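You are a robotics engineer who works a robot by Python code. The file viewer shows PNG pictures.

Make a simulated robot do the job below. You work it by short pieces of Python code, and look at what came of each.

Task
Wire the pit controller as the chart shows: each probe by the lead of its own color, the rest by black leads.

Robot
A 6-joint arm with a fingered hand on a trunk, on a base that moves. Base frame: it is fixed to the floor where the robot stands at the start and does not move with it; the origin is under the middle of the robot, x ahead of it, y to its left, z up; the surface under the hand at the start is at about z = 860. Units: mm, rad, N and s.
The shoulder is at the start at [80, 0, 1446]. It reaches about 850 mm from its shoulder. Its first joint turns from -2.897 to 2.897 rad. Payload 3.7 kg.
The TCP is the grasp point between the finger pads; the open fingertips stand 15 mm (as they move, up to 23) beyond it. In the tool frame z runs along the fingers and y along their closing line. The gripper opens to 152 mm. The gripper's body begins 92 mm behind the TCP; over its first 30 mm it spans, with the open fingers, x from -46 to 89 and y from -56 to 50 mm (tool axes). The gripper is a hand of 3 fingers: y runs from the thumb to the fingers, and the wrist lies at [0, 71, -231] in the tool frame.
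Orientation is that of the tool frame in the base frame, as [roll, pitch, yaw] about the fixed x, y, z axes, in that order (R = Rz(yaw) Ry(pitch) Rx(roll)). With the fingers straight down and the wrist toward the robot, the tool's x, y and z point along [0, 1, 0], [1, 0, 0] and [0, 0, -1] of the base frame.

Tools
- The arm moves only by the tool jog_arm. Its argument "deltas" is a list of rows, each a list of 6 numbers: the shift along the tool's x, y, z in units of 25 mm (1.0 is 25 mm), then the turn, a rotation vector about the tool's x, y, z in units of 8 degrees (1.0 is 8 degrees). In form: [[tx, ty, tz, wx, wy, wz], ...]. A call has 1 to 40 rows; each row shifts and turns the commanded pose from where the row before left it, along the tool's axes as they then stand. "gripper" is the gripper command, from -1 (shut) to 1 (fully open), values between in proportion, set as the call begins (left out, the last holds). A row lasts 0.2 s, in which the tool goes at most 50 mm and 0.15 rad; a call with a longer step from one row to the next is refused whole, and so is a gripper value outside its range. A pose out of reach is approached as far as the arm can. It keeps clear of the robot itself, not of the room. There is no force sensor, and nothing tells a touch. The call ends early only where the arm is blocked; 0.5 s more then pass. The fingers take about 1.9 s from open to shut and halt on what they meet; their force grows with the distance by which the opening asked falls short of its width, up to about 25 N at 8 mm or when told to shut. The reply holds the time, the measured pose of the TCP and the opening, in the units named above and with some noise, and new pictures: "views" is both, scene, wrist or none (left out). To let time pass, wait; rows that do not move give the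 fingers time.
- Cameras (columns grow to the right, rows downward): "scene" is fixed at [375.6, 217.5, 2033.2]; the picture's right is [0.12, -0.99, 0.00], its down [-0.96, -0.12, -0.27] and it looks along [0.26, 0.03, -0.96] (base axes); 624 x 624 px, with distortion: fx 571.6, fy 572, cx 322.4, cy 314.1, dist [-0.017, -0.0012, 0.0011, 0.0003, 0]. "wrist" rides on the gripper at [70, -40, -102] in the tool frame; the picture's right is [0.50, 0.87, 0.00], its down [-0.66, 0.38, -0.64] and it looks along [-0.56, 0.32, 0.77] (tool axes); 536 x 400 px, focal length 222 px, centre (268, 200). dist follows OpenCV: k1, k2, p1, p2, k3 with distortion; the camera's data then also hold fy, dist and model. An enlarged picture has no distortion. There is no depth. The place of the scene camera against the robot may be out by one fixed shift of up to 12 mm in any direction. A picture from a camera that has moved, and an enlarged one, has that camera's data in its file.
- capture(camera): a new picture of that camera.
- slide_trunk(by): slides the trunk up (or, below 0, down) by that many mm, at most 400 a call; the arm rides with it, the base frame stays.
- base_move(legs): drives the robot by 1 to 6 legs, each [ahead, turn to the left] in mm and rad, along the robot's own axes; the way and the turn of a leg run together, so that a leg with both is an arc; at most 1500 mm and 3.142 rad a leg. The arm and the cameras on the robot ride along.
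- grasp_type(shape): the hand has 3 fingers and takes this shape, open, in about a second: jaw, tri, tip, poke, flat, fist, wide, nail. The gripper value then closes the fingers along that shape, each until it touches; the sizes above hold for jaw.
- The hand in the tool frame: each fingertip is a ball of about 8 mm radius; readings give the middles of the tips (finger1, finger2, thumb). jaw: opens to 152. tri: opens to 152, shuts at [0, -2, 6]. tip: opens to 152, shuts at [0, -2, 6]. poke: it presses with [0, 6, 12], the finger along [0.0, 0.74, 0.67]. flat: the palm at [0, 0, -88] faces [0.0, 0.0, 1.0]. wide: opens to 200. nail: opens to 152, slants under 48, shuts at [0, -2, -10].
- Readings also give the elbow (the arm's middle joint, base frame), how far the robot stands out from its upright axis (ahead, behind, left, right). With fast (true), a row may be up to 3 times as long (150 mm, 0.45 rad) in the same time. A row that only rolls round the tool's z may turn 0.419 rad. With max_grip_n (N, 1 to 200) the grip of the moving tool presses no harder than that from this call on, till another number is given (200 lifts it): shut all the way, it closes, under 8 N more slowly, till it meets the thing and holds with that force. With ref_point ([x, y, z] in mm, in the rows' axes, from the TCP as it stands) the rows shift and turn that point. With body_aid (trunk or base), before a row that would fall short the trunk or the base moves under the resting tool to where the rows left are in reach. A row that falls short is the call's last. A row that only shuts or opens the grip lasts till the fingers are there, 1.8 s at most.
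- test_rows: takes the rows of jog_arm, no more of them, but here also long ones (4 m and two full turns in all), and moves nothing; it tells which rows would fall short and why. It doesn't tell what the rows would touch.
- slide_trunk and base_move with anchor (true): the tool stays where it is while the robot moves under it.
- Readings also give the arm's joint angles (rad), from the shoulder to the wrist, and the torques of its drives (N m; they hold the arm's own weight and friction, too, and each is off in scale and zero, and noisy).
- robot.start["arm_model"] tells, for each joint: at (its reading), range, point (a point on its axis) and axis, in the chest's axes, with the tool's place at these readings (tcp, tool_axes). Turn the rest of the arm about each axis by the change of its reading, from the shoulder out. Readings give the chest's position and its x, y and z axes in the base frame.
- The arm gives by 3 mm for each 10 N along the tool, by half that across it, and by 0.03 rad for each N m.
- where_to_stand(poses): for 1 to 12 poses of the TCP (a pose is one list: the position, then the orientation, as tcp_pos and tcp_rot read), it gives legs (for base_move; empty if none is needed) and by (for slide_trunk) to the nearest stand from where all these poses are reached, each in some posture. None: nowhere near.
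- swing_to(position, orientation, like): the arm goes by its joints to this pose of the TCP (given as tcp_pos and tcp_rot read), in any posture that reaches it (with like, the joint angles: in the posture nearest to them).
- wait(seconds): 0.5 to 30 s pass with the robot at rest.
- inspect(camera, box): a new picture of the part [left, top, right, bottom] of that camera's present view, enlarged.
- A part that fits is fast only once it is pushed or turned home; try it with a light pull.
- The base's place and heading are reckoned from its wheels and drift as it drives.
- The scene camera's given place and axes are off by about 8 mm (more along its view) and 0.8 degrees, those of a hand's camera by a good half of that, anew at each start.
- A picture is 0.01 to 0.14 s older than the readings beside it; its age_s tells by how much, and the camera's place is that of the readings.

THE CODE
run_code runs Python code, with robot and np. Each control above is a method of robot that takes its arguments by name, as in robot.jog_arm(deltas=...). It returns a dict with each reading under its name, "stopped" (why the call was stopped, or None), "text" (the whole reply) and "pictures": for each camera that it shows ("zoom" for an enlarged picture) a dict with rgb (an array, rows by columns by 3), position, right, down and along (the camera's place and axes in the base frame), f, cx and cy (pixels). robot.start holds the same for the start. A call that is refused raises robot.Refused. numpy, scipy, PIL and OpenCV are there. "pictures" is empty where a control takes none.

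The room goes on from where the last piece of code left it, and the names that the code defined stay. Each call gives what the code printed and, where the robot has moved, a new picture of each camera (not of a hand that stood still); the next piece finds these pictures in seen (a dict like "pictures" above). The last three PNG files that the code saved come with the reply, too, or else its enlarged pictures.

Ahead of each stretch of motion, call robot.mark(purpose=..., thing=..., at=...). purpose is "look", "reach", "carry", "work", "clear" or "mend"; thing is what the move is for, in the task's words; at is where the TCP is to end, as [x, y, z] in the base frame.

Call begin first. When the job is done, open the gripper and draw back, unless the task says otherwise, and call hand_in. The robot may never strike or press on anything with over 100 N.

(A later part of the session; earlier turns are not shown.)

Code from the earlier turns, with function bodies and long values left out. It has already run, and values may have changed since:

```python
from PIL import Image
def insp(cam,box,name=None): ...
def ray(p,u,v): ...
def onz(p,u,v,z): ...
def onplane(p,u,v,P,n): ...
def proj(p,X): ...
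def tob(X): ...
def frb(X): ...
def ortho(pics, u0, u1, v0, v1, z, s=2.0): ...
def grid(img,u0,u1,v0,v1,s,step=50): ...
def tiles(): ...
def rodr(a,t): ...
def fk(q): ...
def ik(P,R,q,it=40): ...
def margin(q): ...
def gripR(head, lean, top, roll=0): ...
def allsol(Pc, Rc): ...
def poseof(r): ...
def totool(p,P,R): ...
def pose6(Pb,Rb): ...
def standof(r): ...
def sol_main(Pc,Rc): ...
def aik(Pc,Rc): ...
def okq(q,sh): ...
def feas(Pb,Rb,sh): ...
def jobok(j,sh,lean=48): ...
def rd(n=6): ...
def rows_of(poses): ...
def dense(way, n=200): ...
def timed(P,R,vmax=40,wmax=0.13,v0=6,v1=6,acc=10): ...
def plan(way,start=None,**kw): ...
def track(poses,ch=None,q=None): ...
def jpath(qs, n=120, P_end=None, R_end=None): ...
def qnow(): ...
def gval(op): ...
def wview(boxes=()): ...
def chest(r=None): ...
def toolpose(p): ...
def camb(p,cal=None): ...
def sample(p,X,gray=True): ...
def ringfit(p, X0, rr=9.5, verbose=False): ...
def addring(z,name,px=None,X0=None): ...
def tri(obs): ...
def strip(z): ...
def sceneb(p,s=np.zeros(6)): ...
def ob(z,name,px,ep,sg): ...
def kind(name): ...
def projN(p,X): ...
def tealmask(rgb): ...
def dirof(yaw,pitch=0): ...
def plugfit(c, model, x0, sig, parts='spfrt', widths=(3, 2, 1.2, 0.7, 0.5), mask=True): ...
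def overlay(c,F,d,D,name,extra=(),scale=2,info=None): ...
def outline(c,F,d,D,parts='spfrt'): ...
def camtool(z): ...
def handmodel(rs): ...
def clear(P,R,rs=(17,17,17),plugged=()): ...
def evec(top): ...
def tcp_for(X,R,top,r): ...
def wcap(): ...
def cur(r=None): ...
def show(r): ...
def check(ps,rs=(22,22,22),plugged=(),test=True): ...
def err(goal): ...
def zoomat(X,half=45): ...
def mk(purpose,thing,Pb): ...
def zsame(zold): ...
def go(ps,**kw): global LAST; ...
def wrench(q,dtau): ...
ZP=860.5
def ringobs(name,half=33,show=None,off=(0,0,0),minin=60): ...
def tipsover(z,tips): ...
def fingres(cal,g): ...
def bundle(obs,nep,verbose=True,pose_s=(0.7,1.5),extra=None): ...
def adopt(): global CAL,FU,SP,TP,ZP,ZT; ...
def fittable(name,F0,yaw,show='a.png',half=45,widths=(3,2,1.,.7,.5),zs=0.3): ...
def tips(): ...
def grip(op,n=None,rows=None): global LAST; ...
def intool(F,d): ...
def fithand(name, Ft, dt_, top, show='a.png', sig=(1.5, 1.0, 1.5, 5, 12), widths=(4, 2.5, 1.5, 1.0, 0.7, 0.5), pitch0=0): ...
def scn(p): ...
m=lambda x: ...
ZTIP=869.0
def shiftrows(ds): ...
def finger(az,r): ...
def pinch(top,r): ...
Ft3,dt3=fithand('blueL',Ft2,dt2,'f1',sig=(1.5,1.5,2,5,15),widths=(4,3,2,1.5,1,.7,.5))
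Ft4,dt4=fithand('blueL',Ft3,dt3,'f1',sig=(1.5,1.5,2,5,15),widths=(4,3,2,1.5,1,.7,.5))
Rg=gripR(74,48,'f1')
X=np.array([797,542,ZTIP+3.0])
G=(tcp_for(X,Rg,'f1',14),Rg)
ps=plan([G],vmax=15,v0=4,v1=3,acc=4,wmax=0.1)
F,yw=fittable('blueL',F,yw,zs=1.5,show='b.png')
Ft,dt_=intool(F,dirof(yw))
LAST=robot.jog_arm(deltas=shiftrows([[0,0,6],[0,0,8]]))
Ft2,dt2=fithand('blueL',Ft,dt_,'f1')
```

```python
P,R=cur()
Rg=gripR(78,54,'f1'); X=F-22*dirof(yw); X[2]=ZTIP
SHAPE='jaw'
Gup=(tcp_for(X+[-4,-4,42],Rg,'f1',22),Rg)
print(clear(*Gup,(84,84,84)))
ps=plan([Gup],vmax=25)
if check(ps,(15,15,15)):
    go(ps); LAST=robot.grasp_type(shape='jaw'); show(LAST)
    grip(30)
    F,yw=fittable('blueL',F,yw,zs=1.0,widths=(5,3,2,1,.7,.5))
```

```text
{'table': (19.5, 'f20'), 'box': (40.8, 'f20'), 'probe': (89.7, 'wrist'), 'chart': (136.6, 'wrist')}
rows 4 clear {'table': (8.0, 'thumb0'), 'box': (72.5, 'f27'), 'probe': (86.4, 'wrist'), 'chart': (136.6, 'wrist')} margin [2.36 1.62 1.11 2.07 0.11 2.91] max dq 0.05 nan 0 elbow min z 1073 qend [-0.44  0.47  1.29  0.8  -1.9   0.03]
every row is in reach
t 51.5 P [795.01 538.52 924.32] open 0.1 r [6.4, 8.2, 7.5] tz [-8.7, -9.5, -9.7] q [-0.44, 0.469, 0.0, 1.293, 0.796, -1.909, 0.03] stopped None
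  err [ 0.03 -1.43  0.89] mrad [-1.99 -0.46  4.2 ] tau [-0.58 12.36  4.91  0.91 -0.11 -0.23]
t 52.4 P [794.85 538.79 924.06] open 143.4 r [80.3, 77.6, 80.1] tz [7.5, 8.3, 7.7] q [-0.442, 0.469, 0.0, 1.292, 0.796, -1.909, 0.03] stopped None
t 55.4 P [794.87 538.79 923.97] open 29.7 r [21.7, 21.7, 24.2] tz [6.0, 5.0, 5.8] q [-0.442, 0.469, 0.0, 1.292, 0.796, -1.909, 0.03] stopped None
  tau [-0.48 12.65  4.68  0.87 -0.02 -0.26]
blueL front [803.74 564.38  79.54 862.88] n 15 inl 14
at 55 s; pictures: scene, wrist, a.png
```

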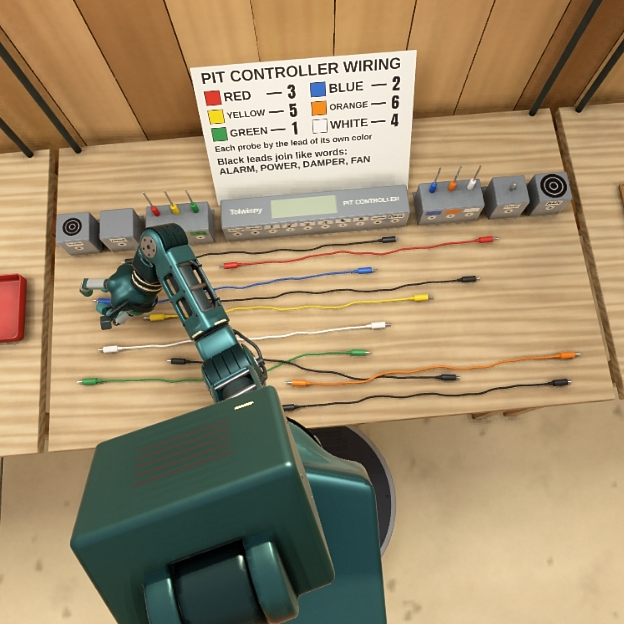

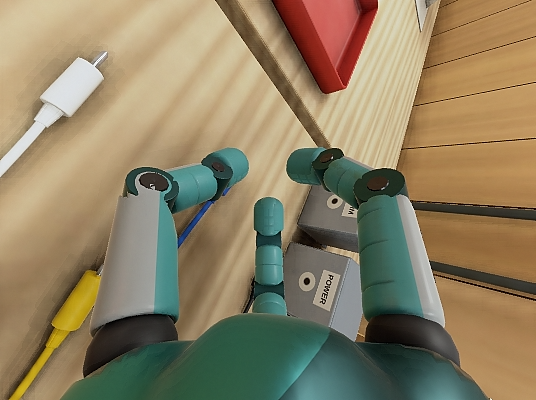

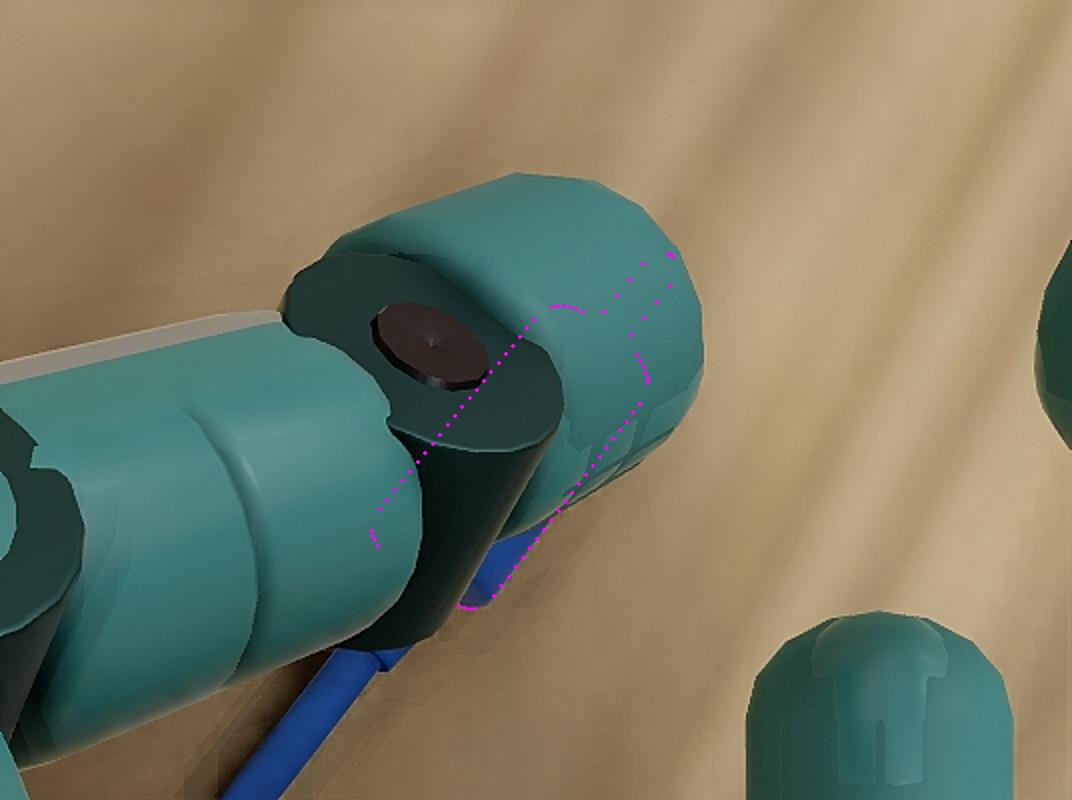

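```python
F=np.array([803.0,564.0,863.8]); yw=79.6
Rg=gripR(79,54,'f1'); X=F-22*dirof(yw); X[2]=ZTIP-3.0
G=(tcp_for(X-2*dirof(yw),Rg,'f1',23),Rg)
ps=plan([(G[0]+[0,0,14],Rg),G],vmax=15,v0=5,v1=2,acc=4)
go(ps); print(tips())
F,yw=fittable('blueL',F,yw,zs=1.0,show=None)
grip(0,5,rows=shiftrows([[0,0,-1.5],[0,0,0],[0,0,0],[0,0,0]])); print(tips())
F,yw=fittable('blueL',F,yw,zs=1.5,show='b.png')
Ft,dt_=intool(F,dirof(yw))
LAST=robot.jog_arm(deltas=shiftrows([[0,0,6],[0,0,8]])); show(LAST); print(tips())
Ft2,dt2=fithand('blueL',Ft,dt_,'f1'); print(Ft2,dt2,np.degrees(np.arcsin(dt2[2])))
```

```text
t 57.1 P [797.71 543.82 882.4 ] open 29.0 r [23.2, 23.0, 22.3] tz [6.5, 5.9, 6.0] q [-0.442, 0.501, 0.0, 1.068, 0.766, -1.778, -0.124] stopped None
  err [-1.33  1.55  3.57] mrad [ 9.52 -1.29  1.6 ] tau [ 1.05  9.48  3.19 -0.63  0.18  0.38]
[[801.74 562.11 897.49]
 [816.65 538.01 869.24]
 [778.44 545.92 869.85]]
blueL front [802.11 564.38  81.01 864.6 ] n 61 inl 59
t 58.4 P [800.26 544.48 878.81] open 11.3 r [7.1, 16.0, 14.8] tz [6.6, 5.2, 4.8] q [-0.442, 0.504, 0.0, 1.059, 0.761, -1.768, -0.127] stopped None
  tau [-1.2  10.69  2.95  0.3  -0.37 -0.01]
[[802.59 553.72 880.74]
 [814.06 541.58 869.66]
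 [787.63 546.54 869.96]]
blueL front [803.97 566.4   84.66 863.67] n 20 inl 18
t 59.3 P [798.39 544.23 890.13] open 10.3 r [4.8, 14.6, 13.7] tz [4.7, 4.9, 6.1] q [-0.443, 0.496, 0.0, 1.121, 0.768, -1.808, -0.086] stopped None
[[799.2  550.82 891.27]
 [809.82 540.96 880.36]
 [787.   547.3  880.86]]
blueL in hand [ 0.09  0.72  0.35 -2.56 -0.68] sd [0.32 0.46 0.61 0.75 0.75] n 18 inl 18 pinch from front 22.1 yaw 82.2 pitch -0.9
[ 0.87  0.07 26.91] [0.52 0.24 0.82] 54.87469992934361
at 59 s; pictures: scene, wrist, b.png, a.png
```

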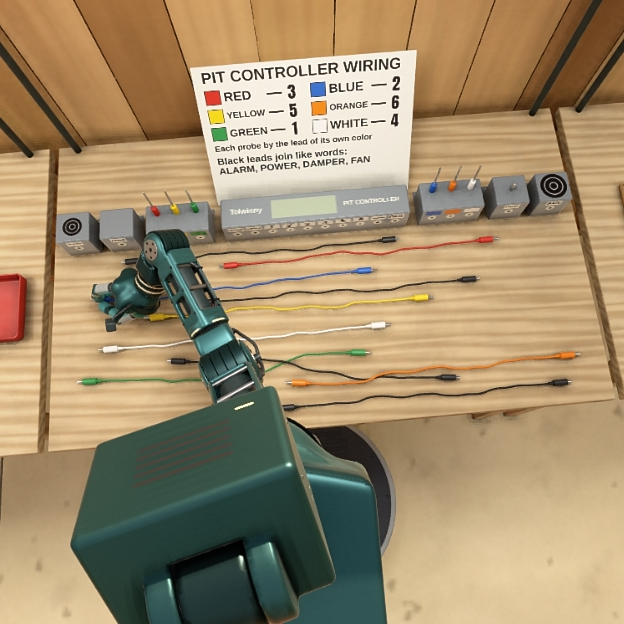

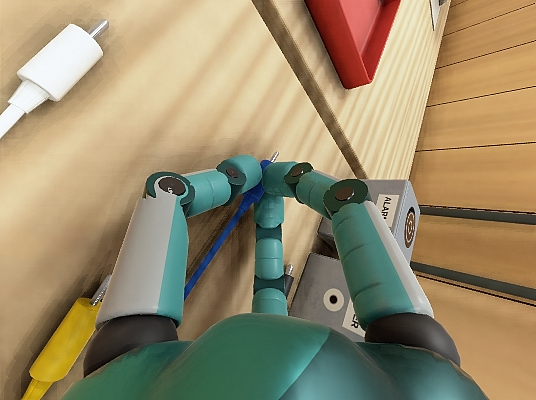

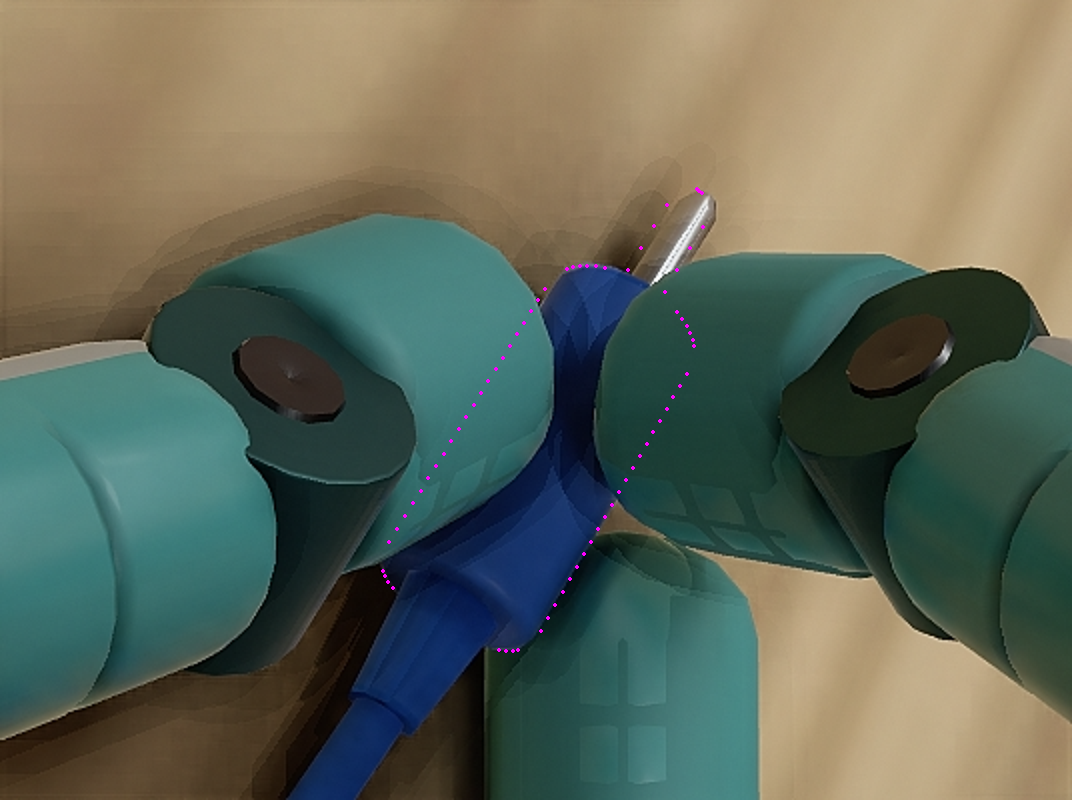

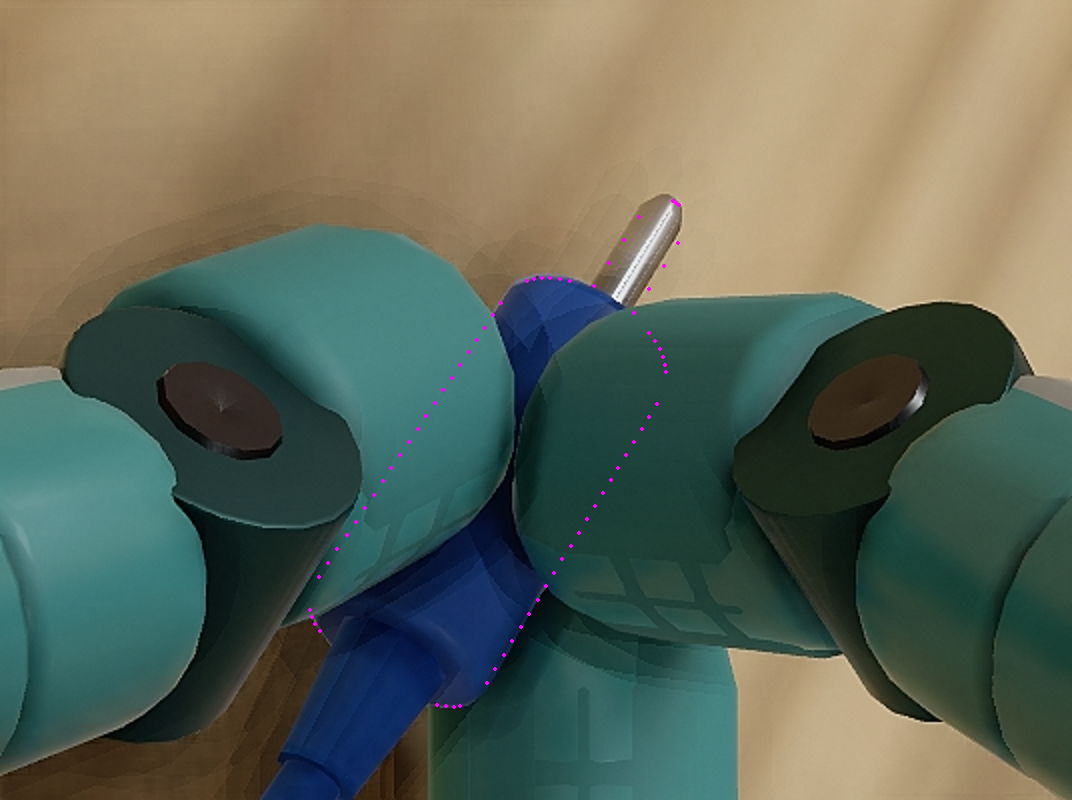

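```python
LAST=robot.wait(seconds=3); show(LAST)
Ft3,dt3=fithand('blueL',Ft2,dt2,'f1',widths=(2,1.5,1,.7,.5)); print(Ft3,dt3,np.degrees(np.arcsin(dt3[2])))
insp('scene',[70,265,140,335],'c.png')
```

```text
t 62.3 P [798.43 544.27 889.72] open 10.4 r [4.8, 14.6, 13.7] tz [4.7, 4.9, 6.1] q [-0.443, 0.497, 0.0, 1.119, 0.768, -1.808, -0.086] stopped None
blueL in hand [-0.37  0.24  0.66 -0.67 -0.32] sd [0.33 0.46 0.62 0.79 0.78] n 18 inl 17 pinch from front 21.8 yaw 81.5 pitch -1.2
[ 1.05  0.22 26.29] [0.51 0.25 0.82] 55.24066955138812
at 62 s; pictures: scene, wrist, a.png, c.png
```

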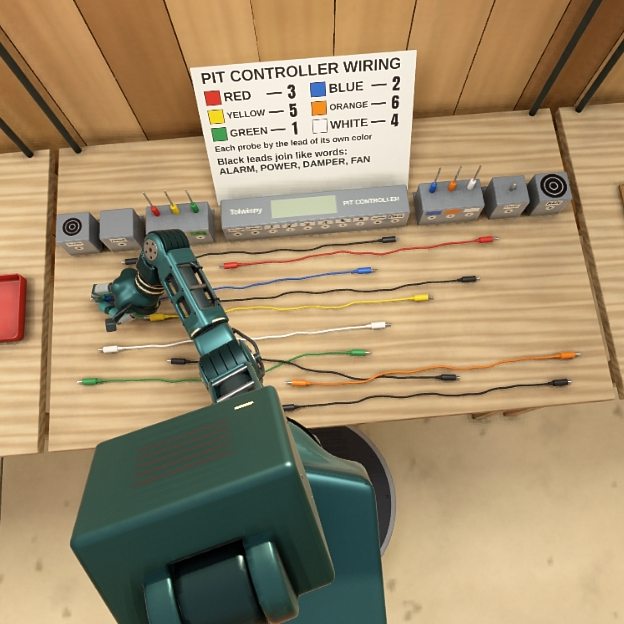

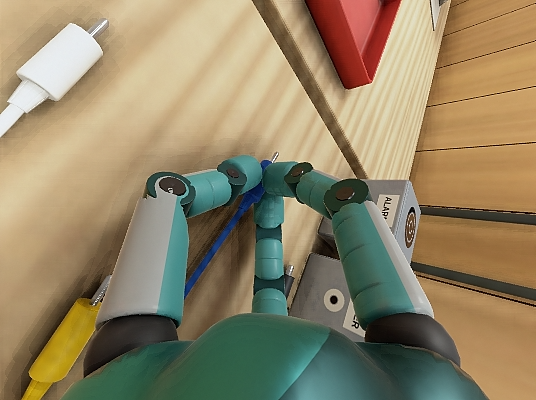

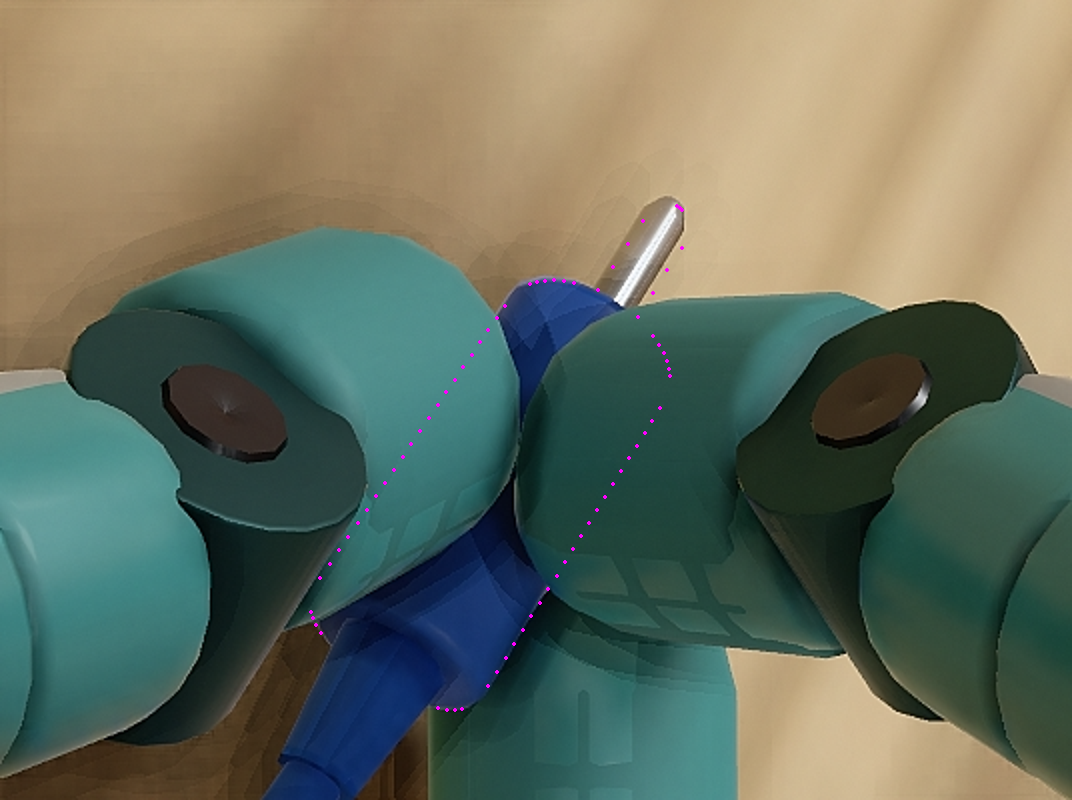

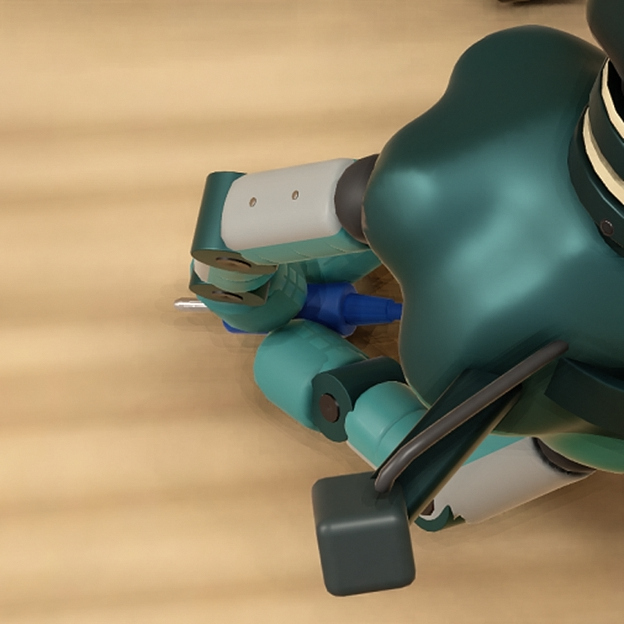

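```python
P,R=cur()
go(plan([(P+[0,0,-10.5],R)],vmax=6,v0=3,v1=2,acc=3))
grip(24,200); print(tips())
P,R=cur()
Rg=gripR(57,54,'f1'); X=np.array([881.0,483.5,ZTIP+18])
G=(tcp_for(X,Rg,'f1',20),Rg)
ps=plan([(P+[0,-3,20],R),(G[0]+[-30,10,6],gripR(62,54,'f1')),G],vmax=25,v1=4)
print(clear(*G,(20,20,20)))
if check(ps,(20,20,20)):
    mk('reach','left plug of the rearmost black lead',G[0]-[0,0,18]); go(ps); print(tips())
    F,yw=fittable('k1L',[882.4,506.4],90.5,zs=0.5)
    ringobs('bALARM')
```

```text
t 63.4 P [799.76 543.43 880.75] open 10.1 r [4.8, 14.6, 13.7] tz [4.7, 4.9, 6.1] q [-0.443, 0.501, 0.0, 1.073, 0.761, -1.778, -0.117] stopped None
  err [ 1.33 -0.84  1.53] mrad [ 0.64 -1.26 -1.43] tau [-0.11 13.38  4.71  0.87 -0.24 -0.19]
t 64.8 P [799.66 543.41 880.63] open 23.3 r [20.1, 20.0, 18.8] tz [5.7, 5.9, 6.2] q [-0.442, 0.501, 0.0, 1.073, 0.763, -1.78, -0.117] stopped None
  tau [-0.51 11.76  3.99  0.63 -0.19 -0.18]
[[802.98 559.44 893.59]
 [816.53 539.09 869.11]
 [783.7  545.89 869.18]]
{'table': (20.6, 'f20'), 'box': (4.8, 'f24'), 'probe': (47.5, 'f27'), 'chart': (105.4, 'wrist')}
rows 7 clear {'table': (2.6, 'f20'), 'box': (4.8, 'f24'), 'probe': (47.5, 'f27'), 'chart': (105.4, 'wrist')} margin [2.42 1.59 1.02 2.07 0.16 2.87] max dq 0.08 nan 0 elbow min z 1068 qend [-0.31  0.48  1.17  0.78 -1.66  0.13]
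every row is in reach
t 66.6 P [880.99 483.22 899.9 ] open 23.0 r [20.1, 20.0, 20.1] tz [5.7, 5.9, 6.7] q [-0.311, 0.476, 0.0, 1.194, 0.787, -1.679, 0.134] stopped None
  err [-0.56 -1.14  1.28] mrad [-0.44  5.11  2.55] tau [-0.05 13.32  4.67  0.76  0.13 -0.28]
[[890.12 496.92 912.74]
 [894.97 472.89 888.33]
 [866.09 492.04 887.69]]
k1L front [881.84 507.05 101.95 862.93] n 19 inl 14
bALARM off [ 0.   -0.77  0.27] r 9.078 inl 120
at 67 s; pictures: scene, wrist, a.png
```

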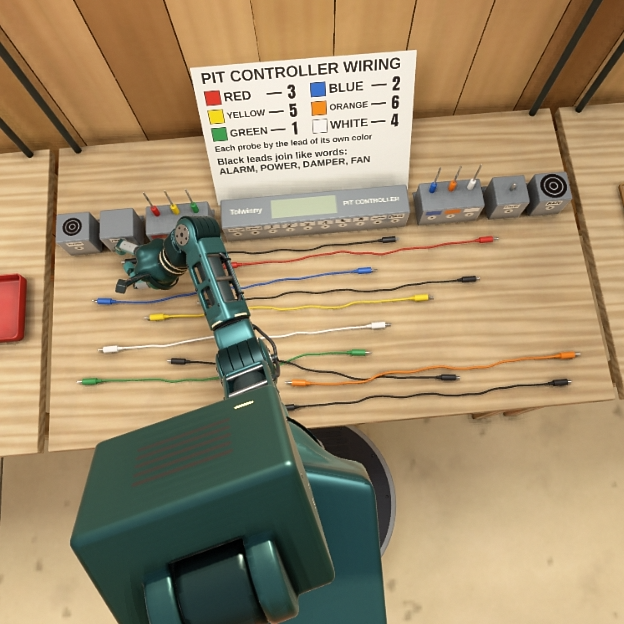

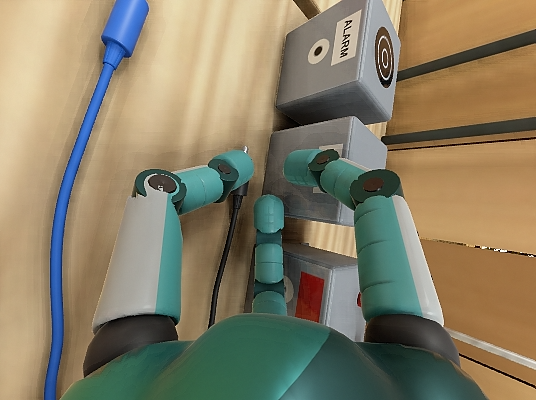

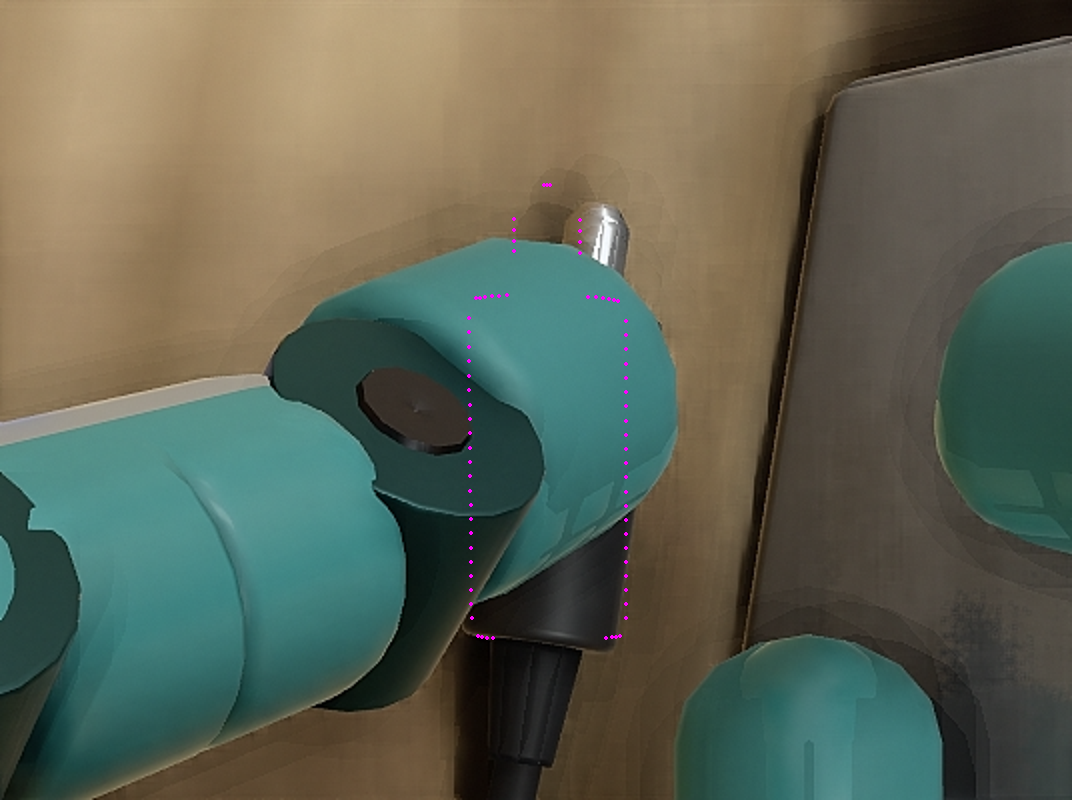

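```python
P,R=cur()
Pd=P+[0.8,0.5,-18.5]
ps=plan([(Pd,R)],vmax=8,v0=4,v1=3,acc=4)+plan([(Pd+[-13,3,0],R)],start=(Pd,R),vmax=5,v0=3,v1=3)[1:]
mk('work','left plug of the rearmost black lead',ps[-1][0]); go(ps); print(tips())
z=zoomat([876,490,ZP],45); Image.fromarray(z['rgb']).resize((1072,800),Image.BICUBIC).save('a.png')
insp('scene',[100,225,170,295],'c.png')
```

```text
t 68.3 P [870.09 486.81 881.83] open 25.0 r [20.1, 20.0, 19.8] tz [5.7, 5.9, 5.1] q [-0.328, 0.445, 0.0, 1.171, 0.784, -1.628, 0.106] stopped None
  err [1.29 0.09 0.43] mrad [-0.25 -1.5   2.46] tau [-0.72  9.79  3.94  0.59 -0.53 -0.07]
[[879.16 500.54 894.69]
 [884.11 476.51 870.29]
 [854.73 494.51 870.74]]
at 68 s; pictures: scene, wrist, a.png, c.png
```

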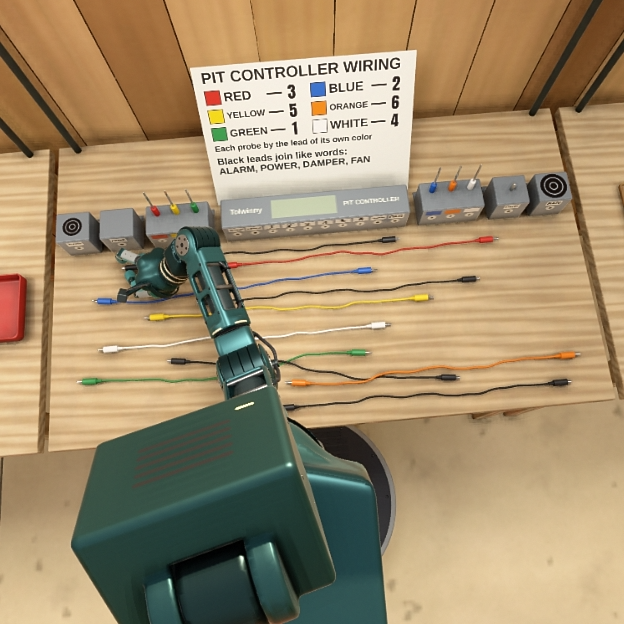

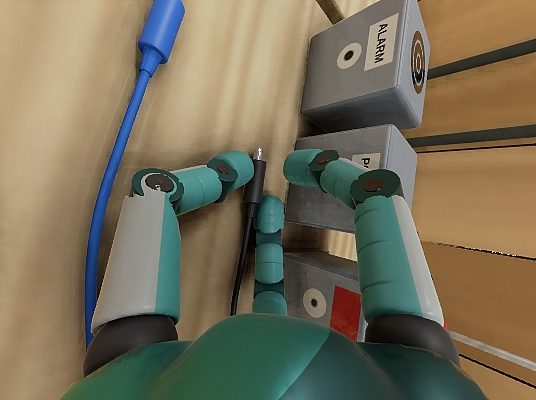

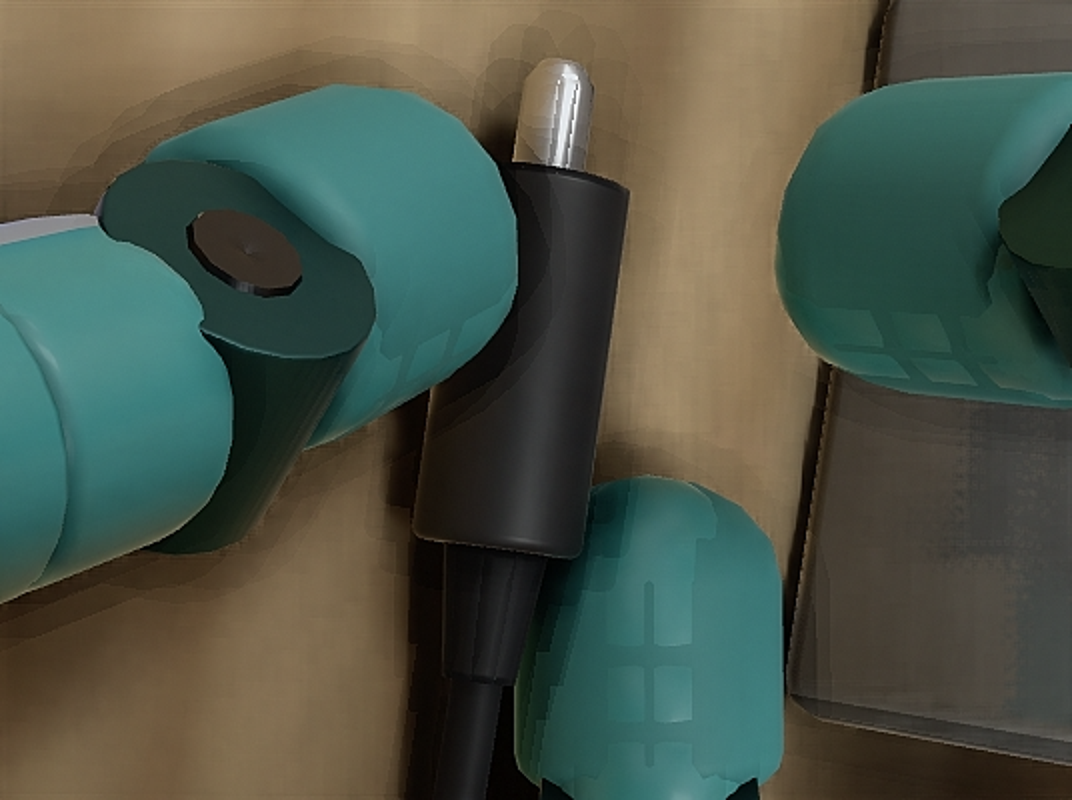

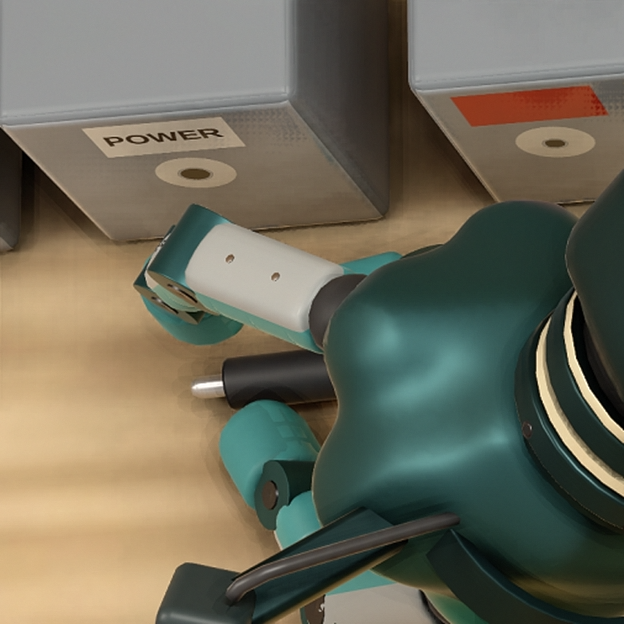

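```python
ZP=863.8; ZT=ZP-6.45
F,yw=fittable('k1L',[871,506],91,zs=0.5,show=None)
P,R=cur()
Rg=gripR(84,54,'f1'); X=np.array([857.0,F[1]-23.5,ZTIP-0.5])
G=(tcp_for(X,Rg,'f1',21),Rg)
ps=plan([G],vmax=10,v0=4,v1=3,acc=4,wmax=0.09)
if check(ps,(21,21,21)):
    mk('work','left plug of the rearmost black lead',G[0]); go(ps,gripper=gval(27)); print(tips())
    F,yw=fittable('k1L',[859,F[1]],90,zs=0.5,widths=(4,3,2,1,.7,.5))
```

```text
k1L front [871.74 506.3   91.8  864.66] n 42 inl 36
rows 7 clear {'table': (1.2, 'f20'), 'box': (4.2, 'f27'), 'probe': (4.5, 'wrist'), 'chart': (47.3, 'wrist')} margin [2.54 1.39 0.52 2.08 0.24 2.53] max dq 0.12 nan 0 elbow min z 1070 qend [-0.28  0.77  0.56  0.66 -1.76 -0.47]
every row is in reach
t 70.0 P [858.61 485.12 881.48] open 26.0 r [22.4, 22.0, 20.4] tz [7.1, 5.6, 5.4] q [-0.281, 0.752, 0.0, 0.595, 0.674, -1.765, -0.454] stopped None
  err [1.47 1.01 0.96] mrad [  9.97  -1.37 -10.04] tau [-0.48 10.89  1.87 -0.68 -0.6   0.19]
[[860.09 503.82 895.59]
 [877.4  481.18 869.36]
 [840.8  485.75 870.18]]
k1L front [862.84 506.37  94.09 864.09] n 57 inl 57
at 70 s; pictures: scene, wrist, a.png
```

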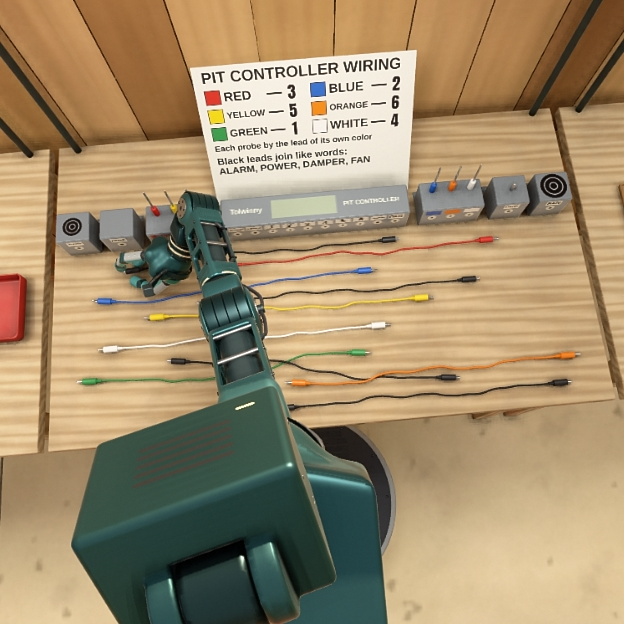

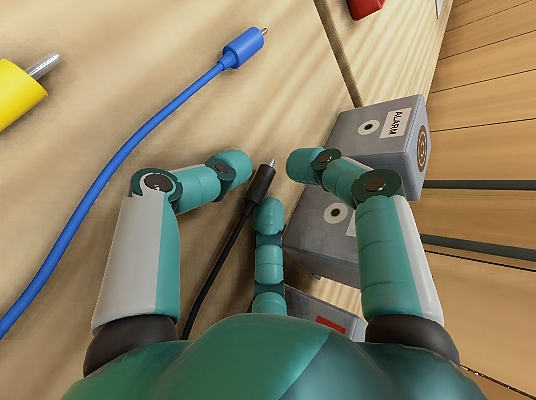

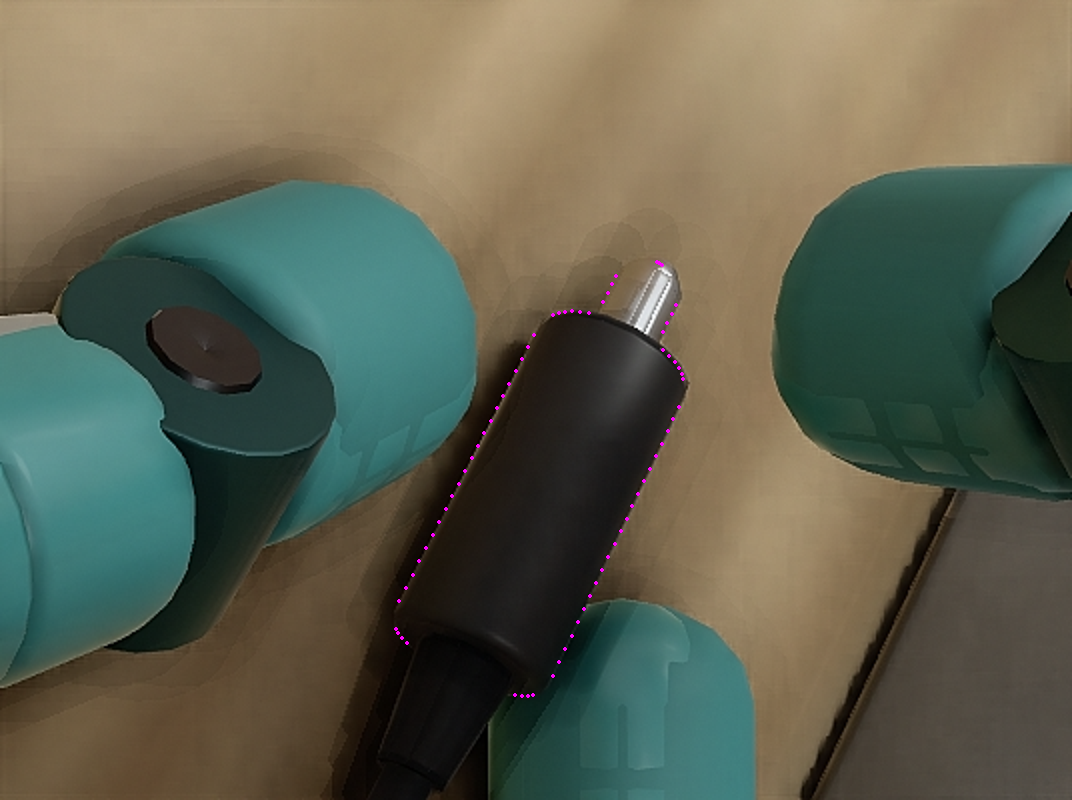

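```python
mk('reach','left plug of the rearmost black lead',cur()[0])
grip(0,5,rows=shiftrows([[0.5,0,-2],[0,0,0],[0,0,0],[0,0,0]])); print(tips())
F,yw=fittable('k1L',F+[-2,1,0],yw-3,zs=0.5,show='b.png')
Ft,dt_=intool(F,dirof(yw))
mk('carry','left plug of the rearmost black lead',cur()[0]+[-4,0,20])
LAST=robot.jog_arm(deltas=shiftrows([[0,0,6],[-2,1,8],[-4,4,8]])); show(LAST); print(tips())
Ft2,dt2=fithand('k1L',Ft,dt_,'f1'); print(Ft2,dt2,np.degrees(np.arcsin(dt2[2])))
```

```text
t 71.3 P [857.95 485.53 878.38] open 11.4 r [6.4, 15.5, 14.9] tz [6.3, 5.8, 4.7] q [-0.283, 0.768, 0.0, 0.555, 0.661, -1.751, -0.475] stopped None
  tau [ 0.12 11.84  3.05 -0.43 -0.05  0.25]
[[858.66 494.33 879.87]
 [871.69 484.63 869.19]
 [845.09 486.34 869.56]]
k1L front [858.94 507.62  91.16 863.87] n 20 inl 16
t 72.4 P [850.09 490.53 898.13] open 3.1 r [6.2, 11.1, 11.8] tz [5.9, 6.8, 6.5] q [-0.298, 0.686, 0.0, 0.803, 0.688, -1.869, -0.353] stopped None
[[851.18 498.9  899.7 ]
 [860.34 492.18 890.32]
 [839.86 493.71 889.94]]
k1L in hand [ 0.65  3.02 -4.54 -0.82  6.25] sd [0.47 0.7  1.   3.45 4.88] n 11 inl 9 pinch from front 22.5 yaw 90.2 pitch 5.9
[ 1.6  -3.79 27.75] [0.63 0.24 0.74] 47.65342245788569
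at 72 s; pictures: scene, wrist, b.png, a.png
```

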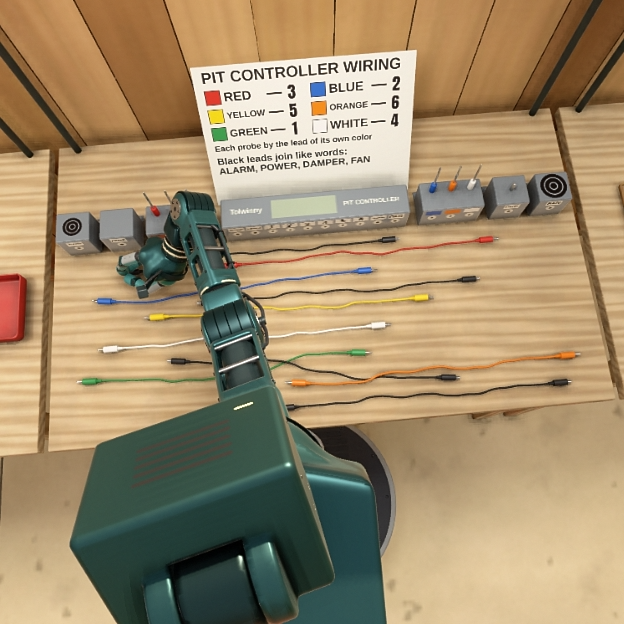

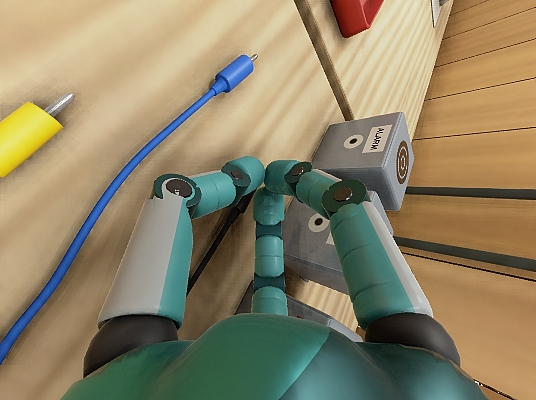

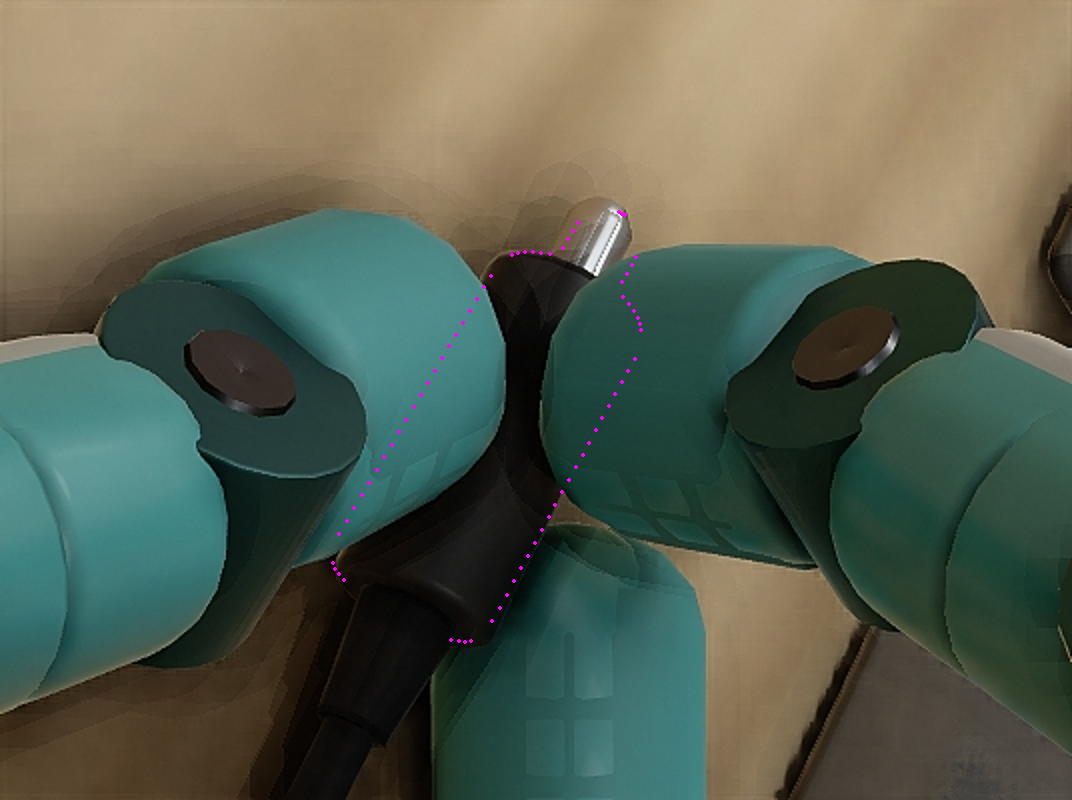

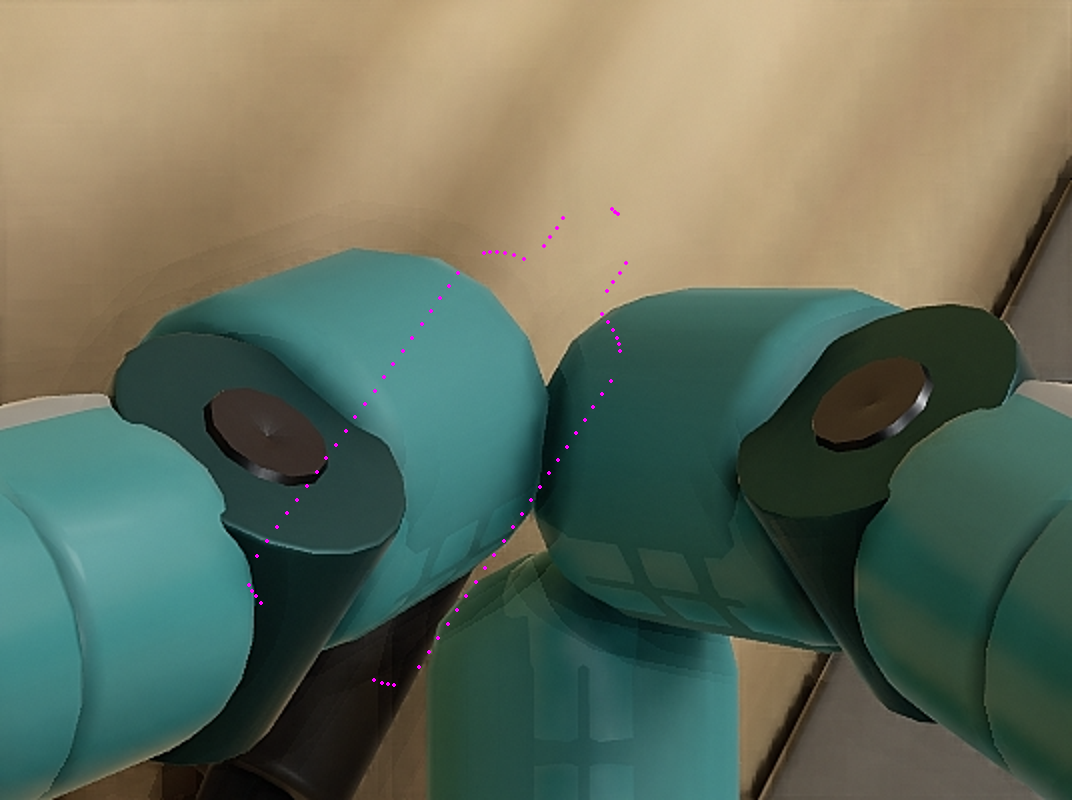

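```python
z=zoomat([858,495,ZP],50); Image.fromarray(z['rgb']).resize((1072,800),Image.BICUBIC).save('b.png')
F,yw=fittable('k1L',[860,507],92,zs=0.5,widths=(5,4,3,2,1,.7,.5))
insp('scene',[100,225,200,325],'c.png')
```

```text
k1L front [858.68 506.85  93.67 863.78] n 21 inl 21
at 72 s; pictures: b.png, a.png, c.png
```

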